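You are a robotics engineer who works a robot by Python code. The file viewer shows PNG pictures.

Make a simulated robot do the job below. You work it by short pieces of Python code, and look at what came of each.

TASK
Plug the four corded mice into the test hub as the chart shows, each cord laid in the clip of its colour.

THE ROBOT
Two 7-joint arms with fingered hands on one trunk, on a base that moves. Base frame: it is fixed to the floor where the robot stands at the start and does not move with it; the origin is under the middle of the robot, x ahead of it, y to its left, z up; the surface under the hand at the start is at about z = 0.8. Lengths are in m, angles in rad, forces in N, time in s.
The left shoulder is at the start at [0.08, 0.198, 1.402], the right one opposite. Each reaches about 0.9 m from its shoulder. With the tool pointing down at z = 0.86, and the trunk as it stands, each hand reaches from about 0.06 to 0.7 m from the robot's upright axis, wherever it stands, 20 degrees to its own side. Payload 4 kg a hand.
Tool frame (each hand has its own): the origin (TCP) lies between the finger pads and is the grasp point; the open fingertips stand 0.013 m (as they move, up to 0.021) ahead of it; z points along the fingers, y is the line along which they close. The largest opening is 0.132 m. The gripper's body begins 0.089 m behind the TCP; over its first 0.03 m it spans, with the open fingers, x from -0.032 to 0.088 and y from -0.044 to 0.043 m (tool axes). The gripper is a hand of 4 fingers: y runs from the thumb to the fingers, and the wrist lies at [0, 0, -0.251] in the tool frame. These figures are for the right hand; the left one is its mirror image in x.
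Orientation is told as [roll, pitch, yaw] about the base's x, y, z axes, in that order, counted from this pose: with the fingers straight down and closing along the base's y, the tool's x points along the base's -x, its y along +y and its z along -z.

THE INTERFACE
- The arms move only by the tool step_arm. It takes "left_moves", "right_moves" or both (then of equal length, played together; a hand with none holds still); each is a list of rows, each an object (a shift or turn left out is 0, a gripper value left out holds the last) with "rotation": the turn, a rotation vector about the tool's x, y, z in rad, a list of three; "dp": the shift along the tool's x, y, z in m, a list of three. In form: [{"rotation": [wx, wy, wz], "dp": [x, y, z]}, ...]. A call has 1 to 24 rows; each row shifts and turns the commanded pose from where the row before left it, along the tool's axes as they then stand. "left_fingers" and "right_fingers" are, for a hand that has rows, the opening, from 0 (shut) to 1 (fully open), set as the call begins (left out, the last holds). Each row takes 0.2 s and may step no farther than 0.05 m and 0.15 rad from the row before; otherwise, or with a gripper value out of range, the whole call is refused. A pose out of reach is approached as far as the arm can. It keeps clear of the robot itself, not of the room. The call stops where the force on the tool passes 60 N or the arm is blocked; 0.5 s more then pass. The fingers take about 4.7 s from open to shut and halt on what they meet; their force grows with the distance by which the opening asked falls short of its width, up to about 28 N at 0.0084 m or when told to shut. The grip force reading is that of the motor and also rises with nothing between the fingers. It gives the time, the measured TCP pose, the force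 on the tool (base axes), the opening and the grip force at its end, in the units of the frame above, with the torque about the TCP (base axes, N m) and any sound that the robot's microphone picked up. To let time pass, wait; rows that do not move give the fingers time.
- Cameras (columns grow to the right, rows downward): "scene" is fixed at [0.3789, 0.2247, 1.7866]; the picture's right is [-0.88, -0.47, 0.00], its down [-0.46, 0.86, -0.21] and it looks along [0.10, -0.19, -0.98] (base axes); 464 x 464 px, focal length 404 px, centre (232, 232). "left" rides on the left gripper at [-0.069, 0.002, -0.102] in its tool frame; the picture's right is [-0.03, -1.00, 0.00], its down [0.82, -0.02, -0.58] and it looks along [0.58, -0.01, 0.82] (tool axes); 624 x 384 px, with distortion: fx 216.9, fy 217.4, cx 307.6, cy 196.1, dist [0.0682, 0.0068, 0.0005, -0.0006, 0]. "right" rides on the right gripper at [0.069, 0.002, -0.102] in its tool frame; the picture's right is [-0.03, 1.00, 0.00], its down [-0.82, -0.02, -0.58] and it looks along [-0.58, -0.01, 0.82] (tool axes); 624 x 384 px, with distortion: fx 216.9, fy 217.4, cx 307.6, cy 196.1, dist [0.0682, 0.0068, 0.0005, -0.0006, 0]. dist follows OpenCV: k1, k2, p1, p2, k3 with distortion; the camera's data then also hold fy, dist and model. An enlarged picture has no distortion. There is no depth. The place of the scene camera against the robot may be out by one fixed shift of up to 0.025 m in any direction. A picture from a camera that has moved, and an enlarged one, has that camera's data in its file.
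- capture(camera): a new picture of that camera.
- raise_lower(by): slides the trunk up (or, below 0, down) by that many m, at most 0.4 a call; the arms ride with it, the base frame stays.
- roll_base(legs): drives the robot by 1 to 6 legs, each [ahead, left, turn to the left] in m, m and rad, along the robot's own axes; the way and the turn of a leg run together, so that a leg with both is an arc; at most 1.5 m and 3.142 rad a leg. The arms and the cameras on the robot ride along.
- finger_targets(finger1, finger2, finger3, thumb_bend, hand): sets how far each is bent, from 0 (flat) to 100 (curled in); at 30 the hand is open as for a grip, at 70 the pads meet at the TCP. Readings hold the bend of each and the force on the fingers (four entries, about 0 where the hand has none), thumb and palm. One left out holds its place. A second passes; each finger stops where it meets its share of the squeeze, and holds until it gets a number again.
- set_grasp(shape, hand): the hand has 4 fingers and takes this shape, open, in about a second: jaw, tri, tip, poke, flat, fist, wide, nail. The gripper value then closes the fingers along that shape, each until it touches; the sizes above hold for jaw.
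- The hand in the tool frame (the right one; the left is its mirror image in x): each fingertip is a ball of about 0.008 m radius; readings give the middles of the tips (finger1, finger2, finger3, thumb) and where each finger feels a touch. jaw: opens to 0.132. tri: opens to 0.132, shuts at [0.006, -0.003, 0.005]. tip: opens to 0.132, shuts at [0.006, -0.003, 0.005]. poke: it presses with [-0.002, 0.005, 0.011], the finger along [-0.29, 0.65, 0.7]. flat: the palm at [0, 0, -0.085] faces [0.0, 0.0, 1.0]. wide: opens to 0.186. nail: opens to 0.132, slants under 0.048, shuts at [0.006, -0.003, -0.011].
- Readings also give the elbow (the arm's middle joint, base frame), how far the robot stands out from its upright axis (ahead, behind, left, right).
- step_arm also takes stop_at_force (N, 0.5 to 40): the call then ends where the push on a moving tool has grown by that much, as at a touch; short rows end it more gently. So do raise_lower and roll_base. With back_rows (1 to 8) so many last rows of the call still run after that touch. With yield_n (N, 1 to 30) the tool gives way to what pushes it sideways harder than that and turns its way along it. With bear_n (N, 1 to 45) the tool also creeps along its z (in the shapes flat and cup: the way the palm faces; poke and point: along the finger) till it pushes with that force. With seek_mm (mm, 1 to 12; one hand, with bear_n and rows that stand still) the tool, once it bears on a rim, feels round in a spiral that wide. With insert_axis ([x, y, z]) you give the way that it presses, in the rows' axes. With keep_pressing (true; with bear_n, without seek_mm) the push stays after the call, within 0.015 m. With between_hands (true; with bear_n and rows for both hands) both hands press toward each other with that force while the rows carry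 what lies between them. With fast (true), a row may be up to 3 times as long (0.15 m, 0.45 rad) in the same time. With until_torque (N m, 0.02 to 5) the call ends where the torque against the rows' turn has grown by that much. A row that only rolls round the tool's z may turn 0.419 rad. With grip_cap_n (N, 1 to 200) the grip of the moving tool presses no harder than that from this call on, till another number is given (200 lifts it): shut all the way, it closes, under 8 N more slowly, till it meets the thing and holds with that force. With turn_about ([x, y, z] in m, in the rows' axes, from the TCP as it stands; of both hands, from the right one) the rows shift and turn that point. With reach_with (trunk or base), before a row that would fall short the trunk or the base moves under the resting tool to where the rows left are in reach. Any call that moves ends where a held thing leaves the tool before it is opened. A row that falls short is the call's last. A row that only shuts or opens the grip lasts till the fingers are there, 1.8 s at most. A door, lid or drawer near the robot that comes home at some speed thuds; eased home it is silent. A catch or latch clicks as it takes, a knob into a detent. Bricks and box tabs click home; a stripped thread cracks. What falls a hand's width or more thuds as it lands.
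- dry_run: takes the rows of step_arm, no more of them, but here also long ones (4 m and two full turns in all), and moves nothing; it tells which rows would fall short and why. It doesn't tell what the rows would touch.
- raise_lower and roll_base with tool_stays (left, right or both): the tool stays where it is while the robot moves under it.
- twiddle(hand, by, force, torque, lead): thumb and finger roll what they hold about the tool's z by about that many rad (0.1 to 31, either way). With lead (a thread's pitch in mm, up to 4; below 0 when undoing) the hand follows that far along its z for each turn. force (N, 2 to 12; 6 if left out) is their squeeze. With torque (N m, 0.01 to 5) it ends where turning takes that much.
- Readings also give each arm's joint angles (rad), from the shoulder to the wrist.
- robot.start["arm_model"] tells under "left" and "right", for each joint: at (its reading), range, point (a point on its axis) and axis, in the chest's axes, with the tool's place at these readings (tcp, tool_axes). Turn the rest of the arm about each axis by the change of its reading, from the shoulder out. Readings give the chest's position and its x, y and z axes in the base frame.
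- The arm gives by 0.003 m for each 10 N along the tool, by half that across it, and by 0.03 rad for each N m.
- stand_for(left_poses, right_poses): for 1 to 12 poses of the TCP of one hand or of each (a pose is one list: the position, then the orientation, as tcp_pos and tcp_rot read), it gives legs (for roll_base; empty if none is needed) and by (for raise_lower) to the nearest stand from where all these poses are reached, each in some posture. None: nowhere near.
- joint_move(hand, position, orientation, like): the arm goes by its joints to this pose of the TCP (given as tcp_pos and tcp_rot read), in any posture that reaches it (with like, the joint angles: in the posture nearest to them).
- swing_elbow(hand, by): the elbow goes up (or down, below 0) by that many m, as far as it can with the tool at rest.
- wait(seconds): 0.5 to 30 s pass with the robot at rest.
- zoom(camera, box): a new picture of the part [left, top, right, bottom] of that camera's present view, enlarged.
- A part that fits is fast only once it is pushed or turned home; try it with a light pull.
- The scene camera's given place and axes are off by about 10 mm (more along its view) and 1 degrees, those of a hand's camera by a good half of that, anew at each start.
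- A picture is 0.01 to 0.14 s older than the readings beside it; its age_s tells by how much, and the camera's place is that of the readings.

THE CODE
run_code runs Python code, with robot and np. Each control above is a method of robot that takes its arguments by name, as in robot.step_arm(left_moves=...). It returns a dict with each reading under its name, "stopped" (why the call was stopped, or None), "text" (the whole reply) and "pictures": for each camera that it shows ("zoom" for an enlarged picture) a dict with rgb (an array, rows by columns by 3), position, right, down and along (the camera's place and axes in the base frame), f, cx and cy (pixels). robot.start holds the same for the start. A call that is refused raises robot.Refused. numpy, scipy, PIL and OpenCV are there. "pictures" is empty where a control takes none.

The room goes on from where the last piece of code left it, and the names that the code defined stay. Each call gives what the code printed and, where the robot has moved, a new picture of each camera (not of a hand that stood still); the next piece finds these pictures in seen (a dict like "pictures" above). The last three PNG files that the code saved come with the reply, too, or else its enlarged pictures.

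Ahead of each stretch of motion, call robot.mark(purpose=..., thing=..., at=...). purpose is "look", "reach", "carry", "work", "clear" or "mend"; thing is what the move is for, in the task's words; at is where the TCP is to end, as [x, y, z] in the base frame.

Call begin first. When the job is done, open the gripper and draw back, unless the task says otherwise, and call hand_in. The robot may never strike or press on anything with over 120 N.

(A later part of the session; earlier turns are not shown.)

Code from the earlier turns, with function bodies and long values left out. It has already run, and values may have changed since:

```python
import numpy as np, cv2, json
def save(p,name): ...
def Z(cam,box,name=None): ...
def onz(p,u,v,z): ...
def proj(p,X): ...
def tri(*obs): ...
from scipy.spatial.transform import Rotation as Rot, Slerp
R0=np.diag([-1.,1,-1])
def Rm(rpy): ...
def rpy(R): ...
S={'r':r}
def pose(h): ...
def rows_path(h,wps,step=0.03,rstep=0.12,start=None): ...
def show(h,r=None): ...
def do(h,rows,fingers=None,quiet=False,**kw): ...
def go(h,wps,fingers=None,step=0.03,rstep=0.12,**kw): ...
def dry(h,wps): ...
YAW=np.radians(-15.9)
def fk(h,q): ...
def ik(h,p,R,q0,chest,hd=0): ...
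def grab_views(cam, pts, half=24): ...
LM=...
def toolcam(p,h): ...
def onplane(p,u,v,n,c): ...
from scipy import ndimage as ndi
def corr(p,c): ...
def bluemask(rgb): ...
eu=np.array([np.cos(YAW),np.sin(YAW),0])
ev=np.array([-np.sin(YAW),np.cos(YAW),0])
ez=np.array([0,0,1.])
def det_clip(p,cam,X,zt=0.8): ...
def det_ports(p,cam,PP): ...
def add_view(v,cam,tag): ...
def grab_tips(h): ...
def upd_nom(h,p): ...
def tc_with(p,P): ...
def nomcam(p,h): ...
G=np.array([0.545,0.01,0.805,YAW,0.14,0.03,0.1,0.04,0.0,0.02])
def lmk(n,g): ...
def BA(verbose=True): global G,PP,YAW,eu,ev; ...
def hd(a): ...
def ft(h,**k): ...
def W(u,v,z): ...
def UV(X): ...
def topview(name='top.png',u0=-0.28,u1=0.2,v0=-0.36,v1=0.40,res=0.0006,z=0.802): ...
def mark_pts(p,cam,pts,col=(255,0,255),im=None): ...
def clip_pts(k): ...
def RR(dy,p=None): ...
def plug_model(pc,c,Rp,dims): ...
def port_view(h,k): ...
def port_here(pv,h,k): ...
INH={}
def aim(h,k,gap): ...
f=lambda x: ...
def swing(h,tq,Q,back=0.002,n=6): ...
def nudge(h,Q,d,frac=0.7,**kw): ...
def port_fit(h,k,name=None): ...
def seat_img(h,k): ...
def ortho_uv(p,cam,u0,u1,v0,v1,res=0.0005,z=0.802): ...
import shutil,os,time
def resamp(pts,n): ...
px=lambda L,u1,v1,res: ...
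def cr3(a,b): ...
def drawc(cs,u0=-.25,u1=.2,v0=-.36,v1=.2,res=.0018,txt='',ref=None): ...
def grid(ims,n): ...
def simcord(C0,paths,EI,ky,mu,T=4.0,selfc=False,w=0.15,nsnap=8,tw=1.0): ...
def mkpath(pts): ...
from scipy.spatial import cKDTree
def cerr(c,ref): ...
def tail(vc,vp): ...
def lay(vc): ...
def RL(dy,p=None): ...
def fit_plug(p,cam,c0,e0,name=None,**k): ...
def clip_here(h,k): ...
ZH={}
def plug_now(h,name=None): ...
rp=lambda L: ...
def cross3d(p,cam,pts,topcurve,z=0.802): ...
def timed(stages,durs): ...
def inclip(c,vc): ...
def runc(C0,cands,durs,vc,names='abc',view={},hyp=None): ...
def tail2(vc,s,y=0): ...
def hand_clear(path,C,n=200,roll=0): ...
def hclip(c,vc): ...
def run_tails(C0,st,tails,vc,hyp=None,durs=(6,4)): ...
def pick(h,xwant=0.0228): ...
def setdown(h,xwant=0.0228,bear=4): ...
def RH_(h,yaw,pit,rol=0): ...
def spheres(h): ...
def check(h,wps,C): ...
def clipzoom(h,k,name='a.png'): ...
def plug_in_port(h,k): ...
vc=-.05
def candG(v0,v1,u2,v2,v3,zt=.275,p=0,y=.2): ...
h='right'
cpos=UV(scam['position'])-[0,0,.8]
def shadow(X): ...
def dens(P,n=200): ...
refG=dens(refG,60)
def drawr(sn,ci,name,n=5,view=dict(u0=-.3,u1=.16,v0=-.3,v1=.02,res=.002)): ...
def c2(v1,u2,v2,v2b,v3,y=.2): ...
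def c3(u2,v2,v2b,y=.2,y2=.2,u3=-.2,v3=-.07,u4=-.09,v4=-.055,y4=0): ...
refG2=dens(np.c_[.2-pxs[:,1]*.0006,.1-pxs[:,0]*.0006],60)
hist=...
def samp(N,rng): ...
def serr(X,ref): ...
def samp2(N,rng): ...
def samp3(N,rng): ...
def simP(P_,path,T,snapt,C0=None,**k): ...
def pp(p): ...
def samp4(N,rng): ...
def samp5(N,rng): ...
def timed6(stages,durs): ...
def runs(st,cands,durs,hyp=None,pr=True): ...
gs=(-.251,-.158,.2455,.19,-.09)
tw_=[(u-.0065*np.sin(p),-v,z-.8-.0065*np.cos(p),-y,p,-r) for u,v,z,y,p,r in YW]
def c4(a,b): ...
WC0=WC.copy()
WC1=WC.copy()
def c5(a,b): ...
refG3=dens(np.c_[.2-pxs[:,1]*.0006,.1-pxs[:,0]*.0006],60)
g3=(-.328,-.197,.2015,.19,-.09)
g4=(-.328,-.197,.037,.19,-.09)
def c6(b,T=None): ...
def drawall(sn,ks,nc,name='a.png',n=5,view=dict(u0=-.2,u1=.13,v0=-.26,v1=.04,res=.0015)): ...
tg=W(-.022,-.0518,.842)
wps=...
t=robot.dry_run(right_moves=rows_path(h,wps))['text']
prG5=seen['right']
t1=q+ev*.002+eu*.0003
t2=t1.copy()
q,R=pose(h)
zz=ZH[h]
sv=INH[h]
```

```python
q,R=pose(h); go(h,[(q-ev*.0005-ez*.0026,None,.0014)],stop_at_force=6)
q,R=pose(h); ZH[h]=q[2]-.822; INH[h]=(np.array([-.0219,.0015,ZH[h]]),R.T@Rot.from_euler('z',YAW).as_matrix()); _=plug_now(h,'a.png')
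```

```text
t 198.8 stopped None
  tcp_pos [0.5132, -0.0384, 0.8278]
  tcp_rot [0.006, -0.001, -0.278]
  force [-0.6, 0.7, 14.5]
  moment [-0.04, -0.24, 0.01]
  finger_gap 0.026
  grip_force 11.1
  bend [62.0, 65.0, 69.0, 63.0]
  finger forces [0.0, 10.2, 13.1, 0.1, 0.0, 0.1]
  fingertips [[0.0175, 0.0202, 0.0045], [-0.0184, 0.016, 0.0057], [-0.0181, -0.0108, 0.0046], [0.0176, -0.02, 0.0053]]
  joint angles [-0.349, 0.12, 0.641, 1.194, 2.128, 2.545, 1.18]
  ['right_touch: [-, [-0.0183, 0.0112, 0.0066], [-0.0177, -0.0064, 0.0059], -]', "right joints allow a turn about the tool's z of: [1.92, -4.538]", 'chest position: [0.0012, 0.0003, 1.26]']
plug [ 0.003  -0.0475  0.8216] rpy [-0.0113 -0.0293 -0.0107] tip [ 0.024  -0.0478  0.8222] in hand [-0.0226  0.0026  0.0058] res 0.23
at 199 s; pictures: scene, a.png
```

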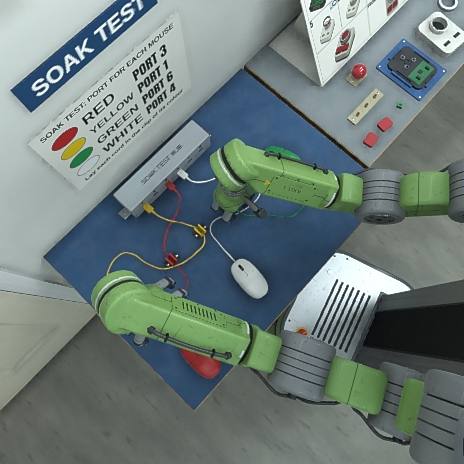

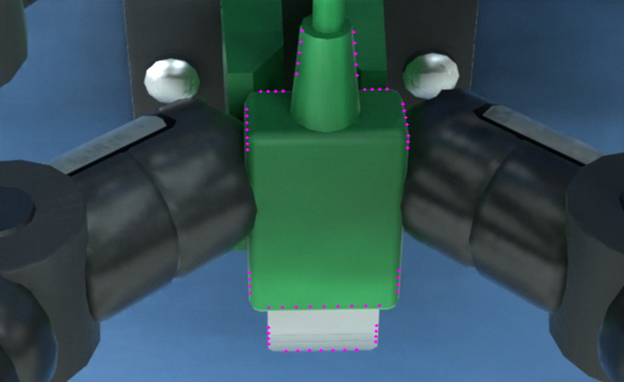

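```python
pxs=np.array([(524,288),(519,270),(509,259),(496,270),(478,297),(455,330),(432,360),(422,395),(424,430),(438,465),(452,495),(460,535),(476,575),(498,622),(520,670),(548,712),(562,745),(562,780),(550,805)])
refG4=dens(np.c_[.2-pxs[:,1]*.0006,.1-pxs[:,0]*.0006],60)
pxs=np.array([(262,380),(264,410),(275,440),(300,470),(325,492),(345,528),(370,558),(395,574),(430,577),(472,575)]); refG5=dens(np.c_[.2-pxs[:,1]*.0006,.1-pxs[:,0]*.0006],30)
rp5=np.vstack([dens(np.array([(321,170),(320,145),(308,120),(290,92),(262,60),(235,28),(215,0.)]),15),dens(np.array([(0,72),(30,88),(70,102),(105,114),(135,130),(155,150),(166,175.)]),15)])
toW=lambda X: np.r_[G[:2],.8]+X[:,:1]*eu+X[:,1:2]*ev+X[:,2:]*ez
def herr(X,cam,ref): return np.sqrt((cKDTree(np.nan_to_num(proj(cam,toW(dens(X,500)))).clip(-1e4,1e4)).query(ref)[0]**2).mean())*.0005 if np.isfinite(X).all() else 1
cam5=corr(prG5,'right')
H6=[tuple(p)+(0,) for p in hist+[(10.8,*gs),(12.5,*g3),(12.9,*g3),(14.8,*g4),(15.4,*g4),(15.8,-.305,-.19,.038,.25,-.08),(16.8,-.21,-.153,.039,.45,-.06),(18.2,-.09,-.085,.036,.42,-.03),(19.0,-.04,-.058,.033,.12,-.02),(19.6,-.022,-.0517,.0305,0,-.014),(20,-.022,-.0517,.0305,0,-.014)]]
def samp6(N,rng): 
    lu=lambda a,b: np.exp(rng.uniform(np.log(a),np.log(b),N))
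    return np.c_[lu(5.5e-5,1e-4),rng.uniform(14,42,N),rng.uniform(.3,1.1,N),lu(.05,3),np.zeros(N),np.zeros(N),lu(.5,1.3),lu(1e-5,5e-5),np.zeros(N),lu(.02,.1)]
t0=time.time(); P6=samp6(130,np.random.default_rng(7))
sn6,_=simP(P6,mkpath(H6),20,[6,10.5,12.7,15.2,20]); st6=[x.copy() for x in S['state']]
E6=np.array([[serr(sn6[k,i],r) for k,r in enumerate([refG,refG2,refG3,refG4,refG5])]+[herr(sn6[4,i],cam5,rp5)] for i in range(len(P6))]); o6=np.argsort(E6.sum(1))
for i in o6[:20]: print(i,(E6[i]*1e3).round(1),pp(P6[i])[:36],'tw %.2f'%P6[i,6])
im=prG5['rgb'].copy()
for i,col in zip(o6[:3],[(255,255,255),(255,0,0),(255,255,0)]): cv2.polylines(im,[proj(cam5,toW(sn6[4,i])).clip(-3000,3000).astype(np.int32)],False,col,1,cv2.LINE_AA)
save(im,'a.png'); print(time.time()-t0)
```

```text
115 [3.2 2.5 2.4 5.2 3.3 2.2] EI 8.6e-05 ky 24.7 mu 1.08 tau 0.33  tw 0.89
50 [3.5 1.9 2.7 2.7 6.  6.5] EI 6.8e-05 ky 39.6 mu 0.73 tau 0.57  tw 1.09
59 [3.8 4.6 2.8 4.3 4.3 3.7] EI 7.8e-05 ky 21.0 mu 0.91 tau 1.36  tw 0.61
85 [3.8 4.  1.9 6.6 1.7 5.7] EI 8.1e-05 ky 22.8 mu 1.10 tau 0.76  tw 0.60
60 [3.1 5.8 1.5 6.5 4.7 2.1] EI 7.9e-05 ky 19.3 mu 1.09 tau 0.34  tw 1.24
28 [3.3 3.9 2.  3.8 6.7 4.5] EI 8.0e-05 ky 19.7 mu 0.90 tau 0.78  tw 0.80
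119 [2.9 2.3 3.1 4.7 6.9 4.4] EI 9.0e-05 ky 24.6 mu 1.03 tau 0.18  tw 1.14
53 [3.3 2.6 5.2 4.1 6.5 4.4] EI 6.9e-05 ky 28.7 mu 0.88 tau 1.83  tw 1.17
82 [3.6 5.8 3.7 4.3 5.3 3.5] EI 7.7e-05 ky 17.2 mu 0.88 tau 1.69  tw 0.69
99 [3.9 3.8 3.7 5.9 4.1 5.9] EI 5.9e-05 ky 36.5 mu 0.84 tau 1.90  tw 0.96
43 [3.3 5.5 2.9 5.5 6.3 4.2] EI 9.1e-05 ky 19.1 mu 0.91 tau 0.49  tw 0.58
49 [3.5 9.1 3.2 3.6 5.2 3.3] EI 9.3e-05 ky 17.2 mu 0.98 tau 0.07  tw 0.75
26 [4.  3.4 2.4 6.6 7.1 5.5] EI 7.3e-05 ky 23.3 mu 0.51 tau 1.53  tw 0.64
127 [ 4.   2.5  1.7  3.8  3.9 13.1] EI 6.8e-05 ky 35.1 mu 0.91 tau 0.82  tw 0.72
45 [3.  5.9 2.7 7.6 6.3 3.6] EI 8.6e-05 ky 25.5 mu 0.66 tau 0.06  tw 1.07
71 [ 3.8  3.2  2.   3.   5.7 11.5] EI 6.6e-05 ky 32.4 mu 0.66 tau 1.10  tw 0.86
129 [ 3.2  2.6  1.2  6.3 10.1  5.8] EI 6.8e-05 ky 22.4 mu 0.91 tau 0.70  tw 1.25
23 [4.  8.2 2.4 6.4 4.8 3.3] EI 5.6e-05 ky 34.1 mu 0.72 tau 0.29  tw 1.04
20 [3.5 2.8 1.7 6.1 9.4 5.9] EI 6.3e-05 ky 21.0 mu 0.84 tau 0.89  tw 1.21
18 [3.2 4.4 2.5 4.3 5.6 9.6] EI 8.0e-05 ky 28.5 mu 0.92 tau 0.16  tw 1.04
91.69996428489685
at 199 s; pictures: a.png
```

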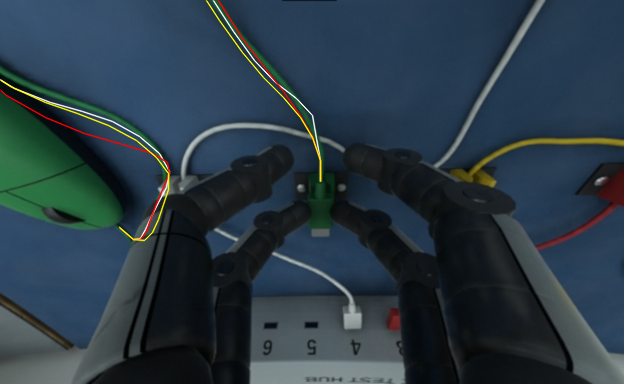

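```python
SP=spheres(h); print(SP.shape)
sel=[115,59,85,50]; HG=P6[sel]; t0=time.time()
pre=[[(-.022,-.0517,.0305,0,0),(-.021,-.048,.022),(-.02,-.048,.022)],[(-.02,-.049,.028),(.017,vc,.026,-.2,.04),(.017,-.0515,.0105,-.24,.04)]]
sn,_=simP(HG,timed6(pre,(3,5)),8,[8],state=[x[sel] for x in st6]); st7=[x.copy() for x in S['state']]; print([inclip(X,vc) for X in sn[0]])
s0=pre[1][-1]+(0,)
ET=INH[h][0]-INH[h][1][:,0]*.022; WT=cKDTree(dens(WC0,600)); CB=np.array([[0,v,0,.012,.0095,.018] for v in(-.05,-.149)]+[[.17,0,0,.0307,.135,.06]])
def clr(P):
    P=np.array([tuple(p)+(0,)*(6-len(p)) for p in P]); t=np.linspace(0,len(P)-1,8*len(P)); P=np.stack([np.interp(t,np.arange(len(P)),P[:,j]) for j in range(6)],1)
    Rs=Rot.from_euler('ZYX',P[:,3:]).as_matrix()@R0; X=P[:,None,:3]+np.einsum('nij,kj->nki',Rs,SP[:,:3]-ET)
    d=np.abs(X[:,:,None]-CB[:,:3])-CB[:,3:]; dc=np.linalg.norm(d.clip(0),axis=-1).min(-1)-SP[:,3]
    return (X[...,2]-SP[:,3]).min(), dc[:,SP[:,3]>.006].min(), (WT.query(X)[0]-SP[:,3]-.00175).min()
def hgt(X):
    d=dens(X[18:],300); m=(np.abs(d[:,0])<.012)&(np.abs(d[:,1]-vc)<.004)
    return d[m,2].mean() if m.sum()>18 else .025
def evalT(cs,durs=(7.5,3.5)):
    n=len(HG); T=sum(durs); paths=[timed6([[s0]+[tuple(p) for p in c],[(.09,-.1,.0315),(.095,-.1,.0315),(.105,-.1,.0315)]],durs) for c in cs for _ in HG]
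    sn,_=simP(np.concatenate([HG]*len(cs)),paths,T,list(np.linspace(1,T,11)),state=[np.concatenate([a]*len(cs)) for a in st7],muc=.6)
    return np.array([[hgt(sn[k,i]) for k in range(11)] for i in range(len(paths))]).reshape(len(cs),n,11),sn
B0=np.array([(.027,-.053,.018,-.25,-.4,0),(.038,-.056,.021,-.3,-.6,0),(.047,-.068,.026,-.5,-.6,0),(.056,-.092,.031,-.7,-.6,0),(.07,-.118,.031,-.7,-.5,0),(.086,-.122,.026,-.45,-.25,0)])
BY=np.array([tw_[i] for i in(1,3,5,6,7,8)])
print(np.round(clr([s0]+list(B0)+[(.09,-.1,.0315)]),4),np.round(clr([s0]+list(BY)+[(.09,-.1,.0315)]),4))
Hh,sn=evalT([B0,BY]); print((Hh*1e3).round(0),time.time()-t0)
```

```text
(30, 4)
['in 4-11', 'in 6-11', 'in 4-11', 'in 6-11']
[ 0.001  0.001 -0.005] [ 0.001   0.0011 -0.0021]
[[[ 7.  4.  3.  6.  9. 11. 11. 11. 11. 11. 12.]
  [ 7.  3.  3.  4.  7.  9. 10. 10. 11. 11. 12.]
  [ 7.  4.  3.  5.  9. 11. 12. 11. 12. 12. 12.]
  [ 7.  3.  2.  3.  6. 11. 13. 13. 25. 25. 25.]]

 [[ 8.  5.  3.  6. 10. 13. 25. 25. 25. 25. 25.]
  [ 8.  4.  2.  5.  8. 11. 12. 12. 12. 12. 13.]
  [ 8.  4.  3.  5. 10. 13. 14. 25. 25. 25. 25.]
  [ 8.  3.  2.  3.  7. 13. 25. 25. 25. 25. 25.]]] 18.931965589523315
at 199 s; pictures: none, as the robot has not moved
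```

```python
rng=np.random.default_rng(11); LO=np.array([0,-.15,.011,-1.25,-.95,-.6]); HI=np.array([.095,0,.05,.4,.1,.6]); POOL=[]
def pen(c):
    a,b,w=clr([s0]+list(c)+[(.09,-.1,.0315)]); return max(0,.0008-a)*5+max(0,.0008-b)*5+max(0,-.003-w)*2
def rough(c):
    P=np.vstack([s0,c,(.09,-.1,.0315,0,0,0)])*[1,1,1,.025,.025,.025]; return np.linalg.norm(np.diff(P,axis=0),axis=1).sum()
def cem(mu_,sc,N=36):
    cs=[]; sd=np.array([.005,.008,.004,.22,.16,.2])*sc
    for _ in range(N*10):
        nz=ndi.gaussian_filter1d(rng.normal(size=(14,6)),1.3,axis=0)[4:10]*2.15; c=np.clip(mu_+nz*sd,LO,HI)
        cs.append((pen(c),c))
    cs.sort(key=lambda t:t[0]); cs=[(pen(mu_),mu_)]+cs[:N-1]
    Hh,_=evalT([c for _,c in cs])
    for (p,c),H_ in zip(cs,Hh): POOL.append((H_[:,-1].mean()+.5*H_[:,5:].mean()+p+.02*rough(c),c,H_,p))
    POOL.sort(key=lambda t:t[0])
    for t in POOL[:5]: print('%.1f pen %.1f'%(t[0]*1e3,t[3]*1e3),(t[2][:,-1]*1e3).round(1))
    m=np.mean([t[1] for t in POOL[:5]],0); print(m.round(3)); return m
t0=time.time(); mu_=cem(B0,1); print(time.time()-t0)
```

```text
27.8 pen 1.6 [14.1 11.6 12.6 25. ]
28.1 pen 3.7 [12.1 11.5 12.3 25. ]
28.6 pen 3.9 [11.8 11.5 12.2 25. ]
29.2 pen 4.1 [12.5 11.3 12.5 25. ]
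29.5 pen 5.3 [12.5 11.5 12.8 25. ]
[[ 0.033 -0.052  0.02  -0.158 -0.394 -0.141]
 [ 0.043 -0.056  0.022 -0.203 -0.588 -0.08 ]
 [ 0.05  -0.069  0.026 -0.359 -0.57   0.026]
 [ 0.057 -0.093  0.03  -0.51  -0.53   0.079]
 [ 0.069 -0.116  0.031 -0.534 -0.414  0.056]
 [ 0.085 -0.118  0.027 -0.375 -0.192  0.007]]
85.15023398399353
at 199 s; pictures: none, as the robot has not moved
```

```python
mu_=cem(mu_,1)
```

```text
24.2 pen 0.0 [12.3 11.1 12.3 25. ]
24.8 pen 0.0 [12.  11.3 12.7 25. ]
26.0 pen 1.7 [12.3 11.9 12.1 25. ]
26.1 pen 2.6 [11.5 11.5 11.5 25. ]
26.3 pen 2.1 [11.3 11.2 11.5 25. ]
[[ 0.037 -0.053  0.022 -0.205 -0.344 -0.082]
 [ 0.048 -0.058  0.024 -0.163 -0.514 -0.036]
 [ 0.055 -0.074  0.026 -0.282 -0.52   0.02 ]
 [ 0.06  -0.098  0.03  -0.461 -0.513  0.062]
 [ 0.07  -0.118  0.031 -0.567 -0.414  0.094]
 [ 0.085 -0.117  0.026 -0.504 -0.205  0.103]]
at 199 s; pictures: none, as the robot has not moved
```

```python
mu_=cem(mu_,.9)
```

```text
24.1 pen 0.0 [12.3 11.5 12.3 25. ]
24.2 pen 0.0 [12.3 11.1 12.3 25. ]
24.4 pen 0.0 [11.9 11.7 12.6 25. ]
24.7 pen 0.0 [12.1 11.9 12.9 25. ]
24.8 pen 0.0 [12.  11.3 12.7 25. ]
[[ 0.035 -0.052  0.021 -0.209 -0.344 -0.102]
 [ 0.045 -0.059  0.023 -0.141 -0.528 -0.059]
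 [ 0.052 -0.076  0.026 -0.218 -0.54   0.006]
 [ 0.058 -0.101  0.03  -0.338 -0.524  0.048]
 [ 0.069 -0.12   0.032 -0.366 -0.385  0.083]
 [ 0.085 -0.116  0.027 -0.24  -0.127  0.119]]
at 199 s; pictures: none, as the robot has not moved
```

```python
BZ=np.array([(.033,-.052,.0195,-.21,-.38,-.05),(.045,-.058,.023,-.2,-.55,-.05),(.052,-.075,.026,-.3,-.55,0),(.058,-.1,.03,-.42,-.53,.05),(.07,-.118,.031,-.45,-.4,.05),(.086,-.116,.027,-.3,-.15,.05)])
BD=np.vstack([BZ[:4],[(.072,-.112,.03,-.45,-.5,.05),(.09,-.118,.02,-.4,-.3,0),(.098,-.116,.013,-.3,-.05,0),(.094,-.108,.022,-.1,-.1,0)]])
BE=np.vstack([BZ[:4],[(.062,-.13,.028,-.6,-.45,.05),(.075,-.15,.018,-.7,-.2,0),(.085,-.135,.017,-.5,-.1,0),(.09,-.112,.026,-.2,-.1,0)]])
BF=np.vstack([BZ[:4],[(.072,-.112,.032,-.45,-.55,.05),(.088,-.115,.029,-.4,-.6,0),(.1,-.113,.027,-.3,-.6,0),(.095,-.105,.03,-.1,-.3,0)]])
for c in(BZ,BD,BE,BF): print(np.round(clr([s0]+list(c)+[(.09,-.1,.0315)]),4))
Hh,sn=evalT([BZ,BD,BE,BF]); print((Hh*1e3).round(0)[:,:,3:])
drawall(sn,(5,10),4,n=4,view=dict(u0=-.14,u1=.13,v0=-.26,v1=.02,res=.0012))
WC=WC0.copy(); m=(WC[:,0]>.02)&(WC[:,0]<.08); WC[m,2]*=.45
Hh,sn=evalT([BZ,BD,BE,BF]); print((Hh*1e3).round(0)[:,:,3:]); WC=WC1
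```

```text
[ 0.001   0.0018 -0.0021]
[ 0.001   0.0018 -0.0028]
[ 0.001   0.0018 -0.0023]
[ 0.001   0.0018 -0.0024]
[[[ 6.  9. 11. 11. 11. 11. 11. 12.]
  [ 3.  6.  8. 10. 10. 10. 10. 11.]
  [ 6.  8. 10. 11. 12. 12. 11. 12.]
  [ 3.  5.  9. 11. 12. 12. 14. 25.]]

 [[ 9. 11. 11. 11. 13. 13. 13. 25.]
  [ 6.  9. 10. 10. 12. 12. 12. 13.]
  [ 8. 11. 11. 12. 25. 25. 25. 25.]
  [ 5. 10. 25. 25. 25. 25. 25. 25.]]

 [[10. 10. 25. 25. 25. 25. 25. 25.]
  [ 7. 25. 25. 25. 25. 25. 25. 25.]
  [ 9. 25. 25. 25. 25. 25. 25. 25.]
  [ 7. 25. 25. 25. 25. 25. 25. 25.]]

 [[ 8. 11. 11. 12. 13. 13. 13. 25.]
  [ 6.  9. 10. 11. 12. 12. 12. 13.]
  [ 8. 11. 11. 12. 25. 25. 25. 25.]
  [ 5. 10. 25. 25. 25. 25. 25. 25.]]]
[[[ 6.  9. 11. 11. 11. 11. 11. 12.]
  [ 3.  6.  8. 10. 10. 10. 10. 11.]
  [ 6.  8. 10. 11. 12. 12. 11. 12.]
  [ 3.  5.  9. 11. 12. 12. 14. 25.]]

 [[ 9. 11. 11. 11. 11. 11. 11. 11.]
  [ 6.  9. 10. 10. 11. 11. 11. 11.]
  [ 8. 11. 11. 11. 12. 12. 12. 13.]
  [ 5. 10. 25. 25. 25. 25. 25. 25.]]

 [[10. 10. 25. 25. 25. 25. 25. 25.]
  [ 7. 25. 25. 25. 25. 25. 25. 25.]
  [ 9. 25. 25. 25. 25. 25. 25. 25.]
  [ 7. 25. 25. 25. 25. 25. 25. 25.]]

 [[ 8. 11. 11. 11. 11. 12. 12. 12.]
  [ 6.  9. 10. 10. 11. 11. 11. 11.]
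  [ 8. 11. 11. 11. 12. 12. 12. 13.]
  [ 5. 10. 25. 25. 25. 25. 25. 25.]]]
at 199 s; pictures: a.png
```

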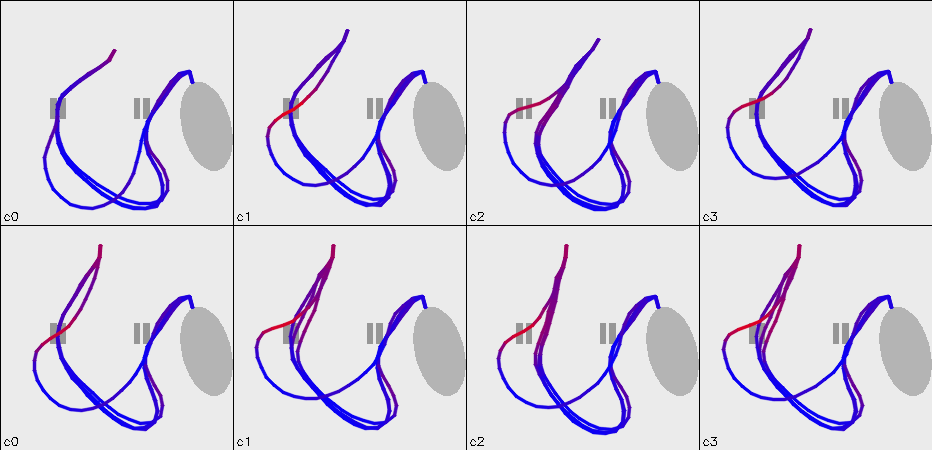

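```python
robot.mark(purpose='carry',thing='green cord into the green clip',at=W(.017,-.053,.817).tolist())
q,R=pose(h); go(h,[(q+ez*.0145,None,.004)])
ft(h,finger2=76,finger3=76)
q,R=pose(h); ZH[h]=.0072; INH[h]=(np.array([-.0222,.002,.0072]),R.T@Rot.from_euler('z',YAW).as_matrix()); _=plug_now(h,'a.png')
```

```text
t 199.9 stopped stopped in row 2 (right hand): the held thing left the tool; the commanded pose is now the measured one
  tcp_pos [0.5114, -0.0378, 0.8301]
  tcp_rot [0.004, 0.003, -0.279]
  force [-0.1, 0.5, 2.4]
  moment [-0.03, -0.03, -0.03]
  finger_gap 0.026
  grip_force 7.5
  bend [62.0, 65.0, 68.0, 63.0]
  finger forces [0.1, 7.2, 7.3, 0.0, 0.0, 0.0]
  fingertips [[0.0175, 0.0202, 0.0045], [-0.0184, 0.016, 0.0057], [-0.018, -0.0122, 0.0055], [0.0176, -0.02, 0.0053]]
  joint angles [-0.353, 0.115, 0.656, 1.19, 2.112, 2.566, 1.168]
  ['right_touch: [-, [-0.0182, 0.0098, 0.0058], [-0.0185, -0.0065, 0.0058], -]', "right joints allow a turn about the tool's z of: [1.92, -4.538]", 'chest position: [0.0026, 0.001, 1.2615]', 'stopped in row 2 (right hand): the held thing left the tool; the commanded pose is now the measured one']
t 200.7 stopped None
  tcp_pos [0.5111, -0.038, 0.8299]
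  tcp_rot [0.002, 0.003, -0.279]
  force [0.0, -0.8, 2.1]
  moment [-0.01, -0.05, 0.01]
  finger_gap 0.026
  grip_force 9.2
  bend [62.0, 65.0, 68.0, 63.0]
  finger forces [0.1, 9.3, 10.0, 0.0, 0.0, 0.0]
  fingertips [[0.0175, 0.0202, 0.0045], [-0.0184, 0.016, 0.0057], [-0.0183, -0.011, 0.0051], [0.0176, -0.02, 0.0053]]
  joint angles [-0.351, 0.117, 0.654, 1.189, 2.112, 2.566, 1.168]
  ['left_mean force: [-0.22, 0.23, -0.06]', 'right_mean force: [-0.18, -0.07, 1.69]', 'right_touch: [-, [-0.0184, 0.01, 0.0058], [-0.0187, -0.0055, 0.0064], -]', 'chest position: [0.0024, 0.0009, 1.2616]']
plug [ 0.0009 -0.0485  0.8223] rpy [ 0.0021 -0.0257 -0.    ] tip [ 0.0219 -0.0485  0.8229] in hand [-0.0226  0.0023  0.0072] res 0.24
at 201 s; pictures: scene, a.png
```

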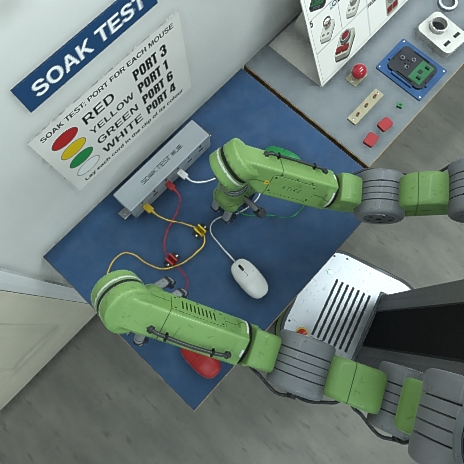

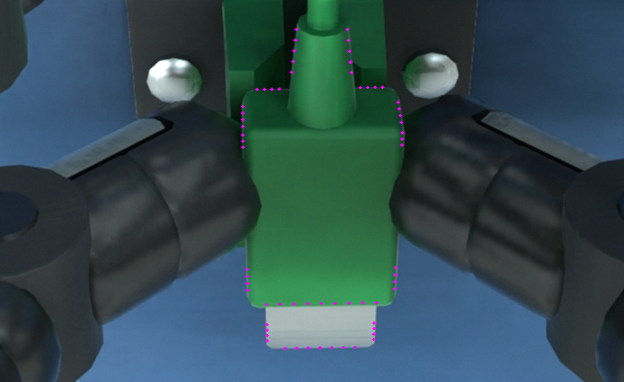

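```python
ZH[h]=.0078; INH[h]=(np.array([-.023,.0023,.0078]),INH[h][1]); ET=INH[h][0]-INH[h][1][:,0]*.022; SP=spheres(h); print(ET)
def PE(p,step):
    p=tuple(p)+(0,)*(6-len(p)); Q=RH_(h,*p[3:]); return (W(p[0],p[1],.8+p[2])-Q@ET,Q,step)
q,R=pose(h)
go(h,[(q+ez*.007+eu*.002,None,.004),PE((.017,-.0512,.026,-.22,.04),.007)],rstep=.05)
_=plug_now(h,'a.png'); q,R=pose(h); print('end',UV(q+R@ET))
_=clipzoom(h,'cg','b.png')
```

```text
[-0.001   0.0022  0.0084]
t 202.9 stopped None
  tcp_pos [0.547, -0.0502, 0.833]
  tcp_rot [0.007, 0.042, -0.493]
  force [0.7, 0.2, 1.0]
  moment [-0.03, 0.06, -0.01]
  finger_gap 0.026
  grip_force 9.6
  bend [62.0, 65.0, 68.0, 63.0]
  finger forces [0.0, 9.2, 9.2, 0.0, 0.1, 0.0]
  fingertips [[0.0175, 0.0202, 0.0045], [-0.0184, 0.016, 0.0057], [-0.0183, -0.011, 0.0051], [0.0176, -0.02, 0.0053]]
  joint angles [-0.288, 0.281, 0.546, 1.103, 2.157, 2.548, 1.344]
  ['right_touch: [-, [-0.0178, 0.0093, 0.0058], [-0.018, -0.0061, 0.0049], -]', "right joints allow a turn about the tool's z of: [1.745, -4.712]", 'chest position: [0.003, 0.0009, 1.2616]']
plug [ 0.0394 -0.0555  0.8251] rpy [ 0.0146 -0.0107 -0.2173] tip [ 0.0599 -0.0601  0.8253] in hand [-0.0231  0.0023  0.0078] res 0.21
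end [ 0.0173 -0.0507  0.8245]
at 203 s; pictures: scene, right, a.png, b.png
```

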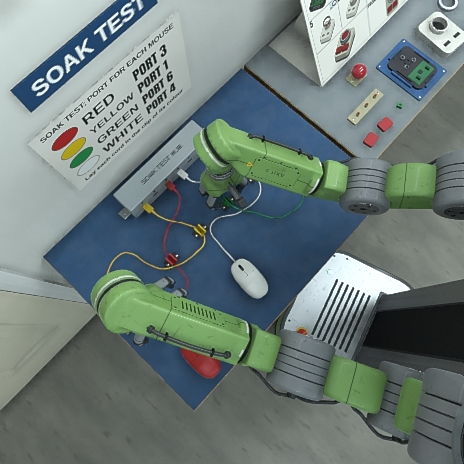

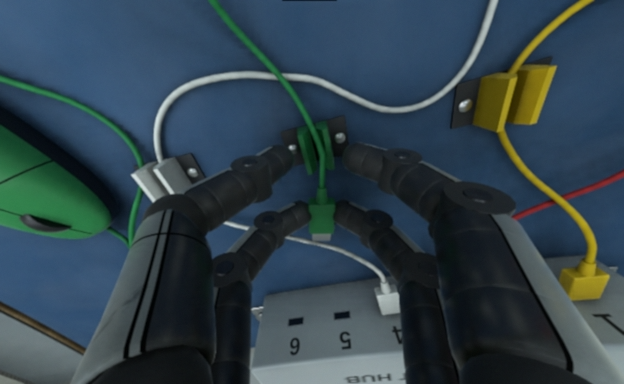

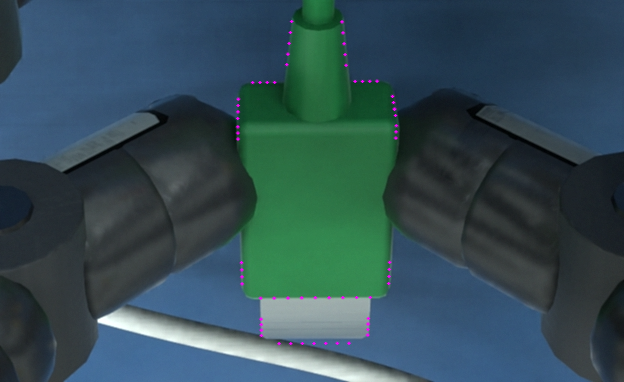

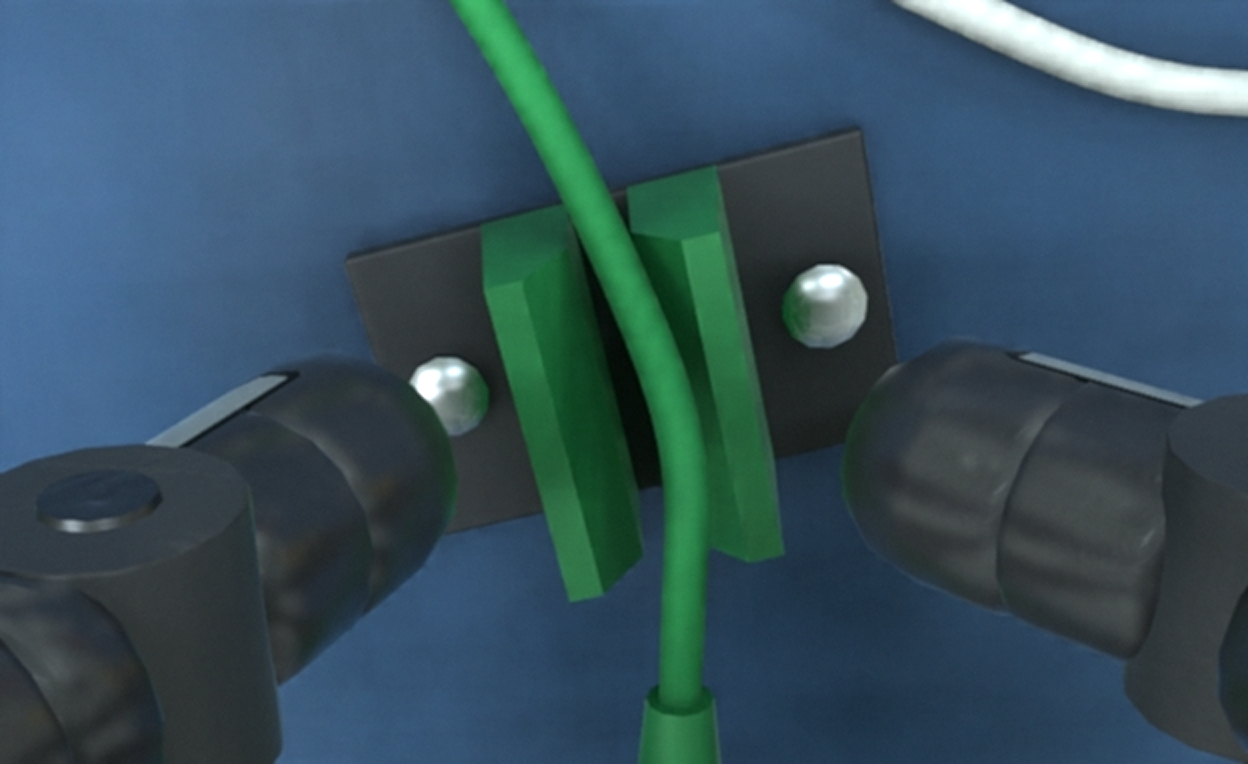

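```python
pz=Z(h,[205,200,415,330],'a.png'); pc=corr(pz,h); a_=pz['rgb'].astype(float)
pxs=np.array([(848,392),(842,372),(828,354),(805,338),(775,326),(745,310),(715,295),(690,282),(670,267),(655,247),(648,226)])
sh=dens(np.c_[.25-pxs[:,1]*.0006,.36-pxs[:,0]*.0006],26); out=[]; im=pz['rgb'].copy(); wm=ndi.gaussian_filter(a_.min(2),2)
for s_ in sh:
    zs_=np.linspace(0,.036,145); X=np.c_[cpos[:2]+(s_-cpos[:2])*((cpos[2]-zs_)/(cpos[2]-.002))[:,None],zs_]; uv=proj(pc,toW(X))
    val=ndi.map_coordinates(wm,[uv[:,1]-.5,uv[:,0]-.5],order=1); i=val.argmax()
    if val[i]>140: m=val>val[i]*.75; i=int(np.nonzero(m)[0].mean()); out.append(X[i]); cv2.circle(im,tuple(uv[i].astype(int)),2,(255,0,255),-1)
print(np.round(out,4)); save(im,'a.png')
```

```text
[[ 0.0429 -0.1239  0.0098]
 [ 0.0458 -0.118   0.0108]
 [ 0.0829 -0.0351  0.029 ]
 [ 0.0883 -0.0315  0.028 ]
 [ 0.0928 -0.0274  0.0298]
 [ 0.1004 -0.0263  0.025 ]
 [ 0.1074 -0.0248  0.0225]]
at 203 s; pictures: a.png
```

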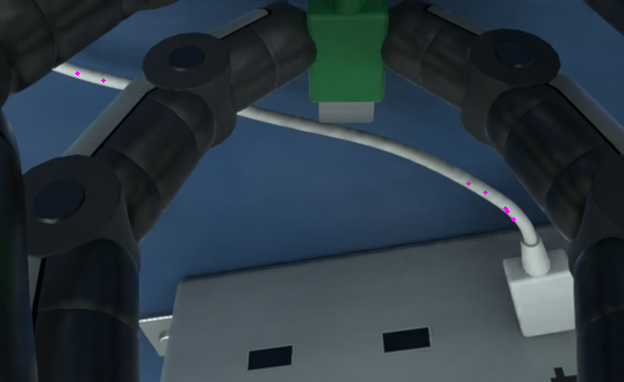

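```python
tr_=cKDTree(dens(np.array([(55,66),(90,77),(125,86),(245,111),(300,125),(350,135),(400,150),(440,168),(480,190),(515,215),(532,242.)]),800)); out=[]
for s_ in sh:
    zs_=np.linspace(0,.036,289); X=np.c_[cpos[:2]+(s_-cpos[:2])*((cpos[2]-zs_)/(cpos[2]-.002))[:,None],zs_]; d=tr_.query(proj(pc,toW(X)))[0]
    if d.min()<1: out.append(X[d.argmin()])
print(np.round(out,4))
```

```text
[[ 0.0429 -0.124   0.0095]
 [ 0.0458 -0.118   0.0106]
 [ 0.0476 -0.1114  0.0129]
 [ 0.0496 -0.105   0.0144]
 [ 0.0519 -0.0989  0.0154]
 [ 0.0549 -0.0931  0.0158]
 [ 0.0578 -0.0873  0.016 ]
 [ 0.0605 -0.0814  0.0169]
 [ 0.063  -0.0754  0.0181]
 [ 0.0657 -0.0694  0.019 ]
 [ 0.0684 -0.0635  0.0196]
 [ 0.071  -0.0576  0.0206]
 [ 0.0734 -0.0515  0.0225]
 [ 0.0762 -0.0458  0.0246]
 [ 0.0793 -0.0402  0.0269]
 [ 0.0828 -0.035   0.0292]
 [ 0.088  -0.0313  0.029 ]
 [ 0.0927 -0.0273  0.0301]
 [ 0.101  -0.0266  0.0234]
 [ 0.1093 -0.0259  0.0168]]
at 203 s; pictures: none, as the robot has not moved
```

```python
WC0=dens(np.vstack([[(-.115,.047,.002),(-.05,.042,.002),(-.022,.035,.002),(-.007,.01,.002),(-.018,-.02,.002),(-.04,-.05,.002),(-.048,-.10,.002),(-.04,-.133,.002),(-.012,-.149,.002),(.012,-.149,.003),(.027,-.144,.006),(.037,-.134,.008)],out[:18],[(.105,-.02,.032)]]),38)
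WC=WC0.copy(); m=(WC[:,0]>.02)&(WC[:,0]<.08); WC[m,2]-=.003; WC1=WC.copy(); WT=cKDTree(dens(WC0,600))
s0=(.0175,-.0515,.009,-.22,.04,0)
print(np.round(clr([(.0173,-.0507,.0245,-.22,.04),s0]),4))
for i in range(6): print(np.round(clr([([s0]+list(BZ))[i],BZ[i]]),4))
go(h,[PE((.0175,-.0517,.0095,-.22,.04),.003)],stop_at_force=4)
q,R=pose(h); print('end',UV(q+R@ET)); _=clipzoom(h,'cg','b.png')
```

```text
[0.0016 0.0014 0.0067]
[0.0016 0.0017 0.0009]
[0.0053 0.0021 0.0054]
[0.0058 0.0118 0.0047]
[0.0088 0.0138 0.0034]
[ 0.0122  0.0135 -0.0009]
[0.0155 0.0193 0.0032]
t 204.4 stopped None
  tcp_pos [0.5473, -0.0519, 0.8177]
  tcp_rot [0.001, 0.038, -0.495]
  force [0.6, 0.9, -0.1]
  moment [0.01, -0.01, 0.03]
  finger_gap 0.026
  grip_force 9.0
  bend [62.0, 65.0, 68.0, 63.0]
  finger forces [0.1, 9.3, 9.2, 0.0, 0.0, 0.0]
  fingertips [[0.0175, 0.0202, 0.0045], [-0.0184, 0.016, 0.0057], [-0.0183, -0.011, 0.0051], [0.0176, -0.02, 0.0053]]
  joint angles [-0.29, 0.291, 0.49, 1.114, 2.201, 2.478, 1.395]
  ['right_touch: [-, [-0.0181, 0.0099, 0.0058], [-0.0184, -0.0057, 0.005], -]', "right joints allow a turn about the tool's z of: [1.571, -4.712]", 'chest position: [0.0028, 0.0009, 1.2616]']
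end [ 0.018  -0.0523  0.8092]
at 204 s; pictures: scene, right, b.png
```

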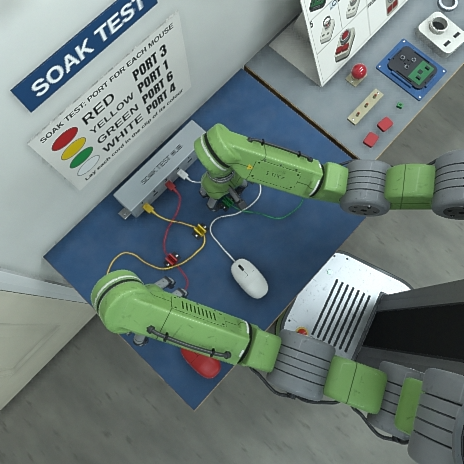

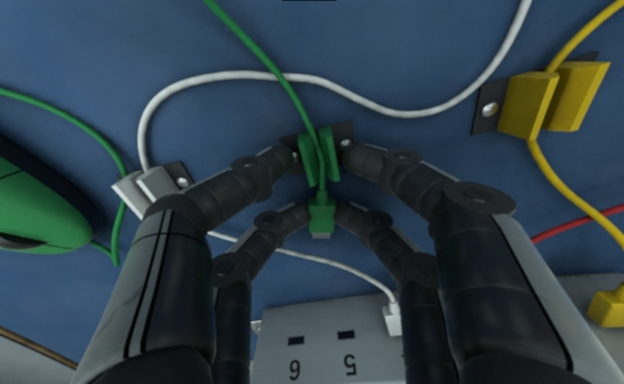

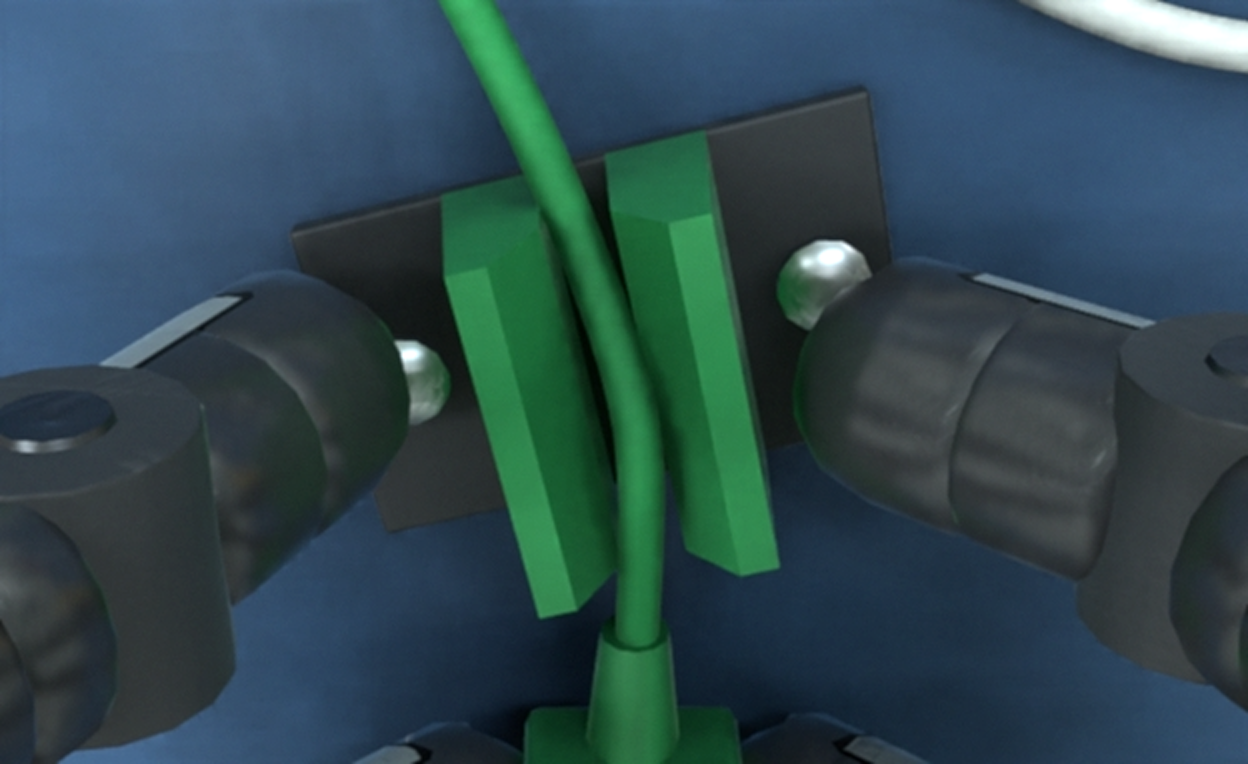

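```python
b0=(.0215,-.052,.0145,-.22,-.24,0); b1=(.03,-.0522,.0185,-.21,-.42,-.03)
print(np.round(clr([s0,b0,b1,BZ[1],BZ[2]]),4))
wps=[PE(p,.0035) for p in(b0,b1,BZ[1],BZ[2])]
robot.mark(purpose='carry',thing='green plug to port 6',at=PE((.09,-.1,.0315),0)[0].tolist()); print(len(rows_path(h,wps,rstep=.055)))
go(h,wps,rstep=.055,stop_at_force=4)
_=plug_now(h,'a.png'); q,R=pose(h); print('end',UV(q+R@ET)); _=clipzoom(h,'cg','b.png')
```

```text
[0.0016 0.0017 0.0045]
21
t 209.1 stopped None
  tcp_pos [0.5712, -0.0803, 0.8331]
  tcp_rot [-0.008, -0.547, -0.575]
  force [-0.6, 0.3, -0.8]
  moment [0.02, -0.03, 0.0]
  finger_gap 0.026
  grip_force 9.5
  bend [62.0, 65.0, 68.0, 63.0]
  finger forces [0.0, 9.3, 9.1, 0.1, 0.1, 0.1]
  fingertips [[0.0175, 0.0202, 0.0045], [-0.0184, 0.016, 0.0057], [-0.0183, -0.011, 0.0051], [0.0176, -0.02, 0.0053]]
  joint angles [-0.463, 0.082, 0.431, 1.447, 1.991, 2.032, 1.819]
  ['right_touch: [-, [-0.0183, 0.0107, 0.0066], [-0.0181, -0.0056, 0.0053], -]', "right joints allow a turn about the tool's z of: [1.222, -5.061]", 'chest position: [0.0026, 0.001, 1.2616]']
plug [ 0.0687 -0.0812  0.8387] rpy [ 0.0046 -0.5238 -0.3058] tip [ 0.0861 -0.0867  0.8492] in hand [-0.0213  0.0023  0.0058] res 0.11
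end [ 0.0533 -0.0746  0.8264]
at 209 s; pictures: scene, right, a.png, b.png
```

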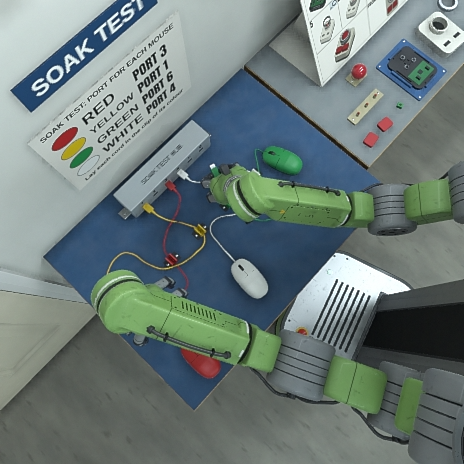

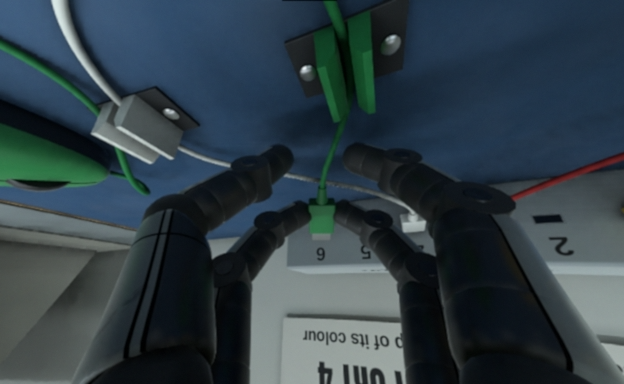

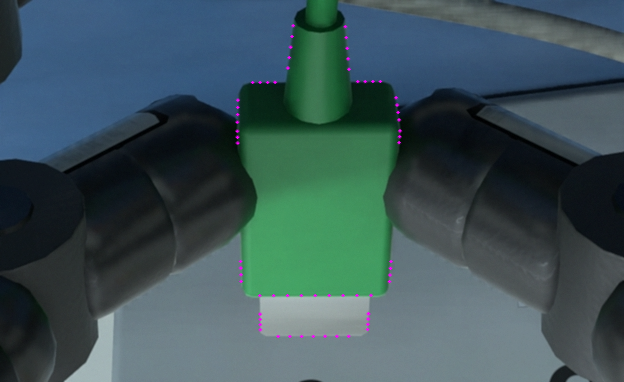

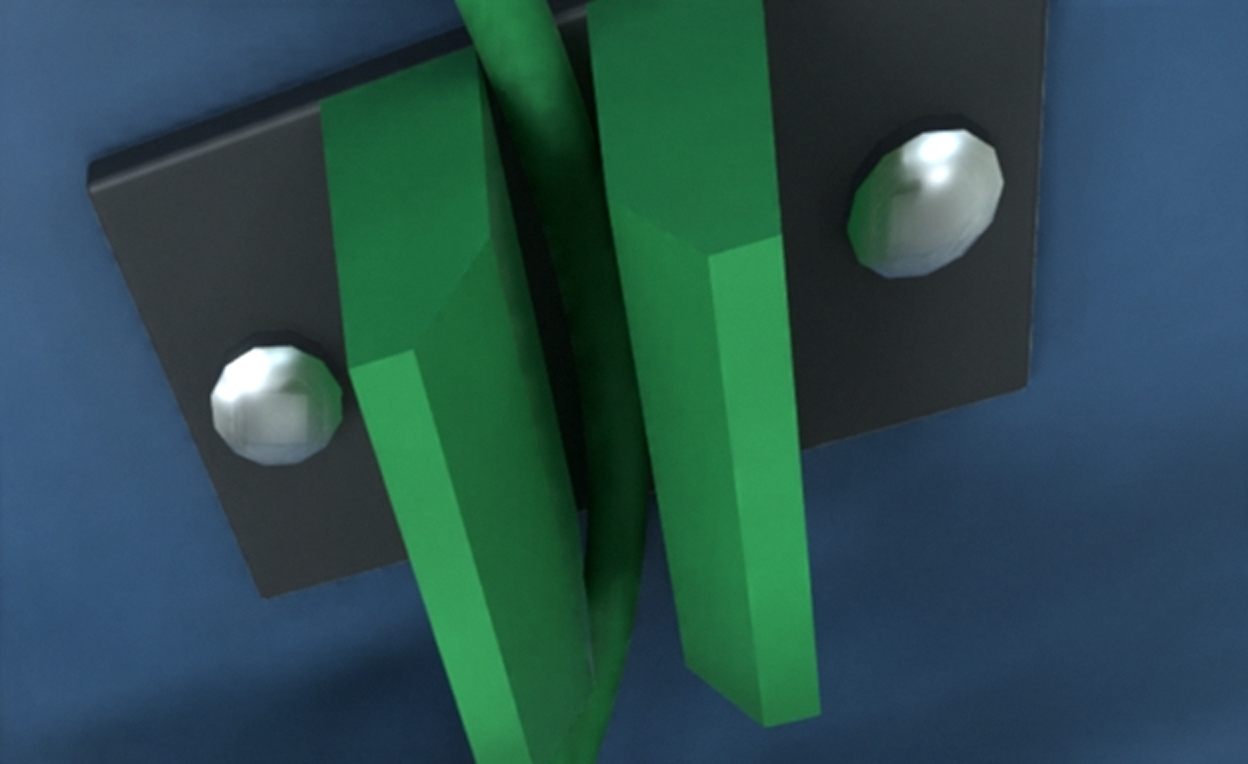

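```python
b3=BZ[3]+[0,0,.001,0,0,0]; b4=BZ[4]+[0,0,.001,0,0,0]
wps=[PE(p,.004) for p in(b3,b4)]
go(h,wps,rstep=.055,stop_at_force=4)
q,R=pose(h); print('end',UV(q+R@ET)); _=clipzoom(h,'cg','b.png')
```

```text
t 212.3 stopped None
  tcp_pos [0.574, -0.1264, 0.8379]
  tcp_rot [0.05, -0.396, -0.724]
  force [-0.2, 1.1, -0.8]
  moment [0.0, 0.02, 0.04]
  finger_gap 0.026
  grip_force 8.7
  bend [62.0, 65.0, 68.0, 63.0]
  finger forces [0.0, 9.2, 9.1, 0.0, 0.0, 0.0]
  fingertips [[0.0175, 0.0202, 0.0045], [-0.0184, 0.016, 0.0057], [-0.0183, -0.011, 0.0051], [0.0176, -0.02, 0.0053]]
  joint angles [-0.293, 0.099, 0.475, 1.44, 2.075, 2.166, 1.726]
  ['right_touch: [-, [-0.0176, 0.0097, 0.0059], [-0.0176, -0.0058, 0.0048], -]', "right joints allow a turn about the tool's z of: [1.222, -5.061]", 'chest position: [0.0027, 0.0008, 1.2616]']
end [ 0.0677 -0.1181  0.8306]
at 212 s; pictures: scene, right, b.png
```

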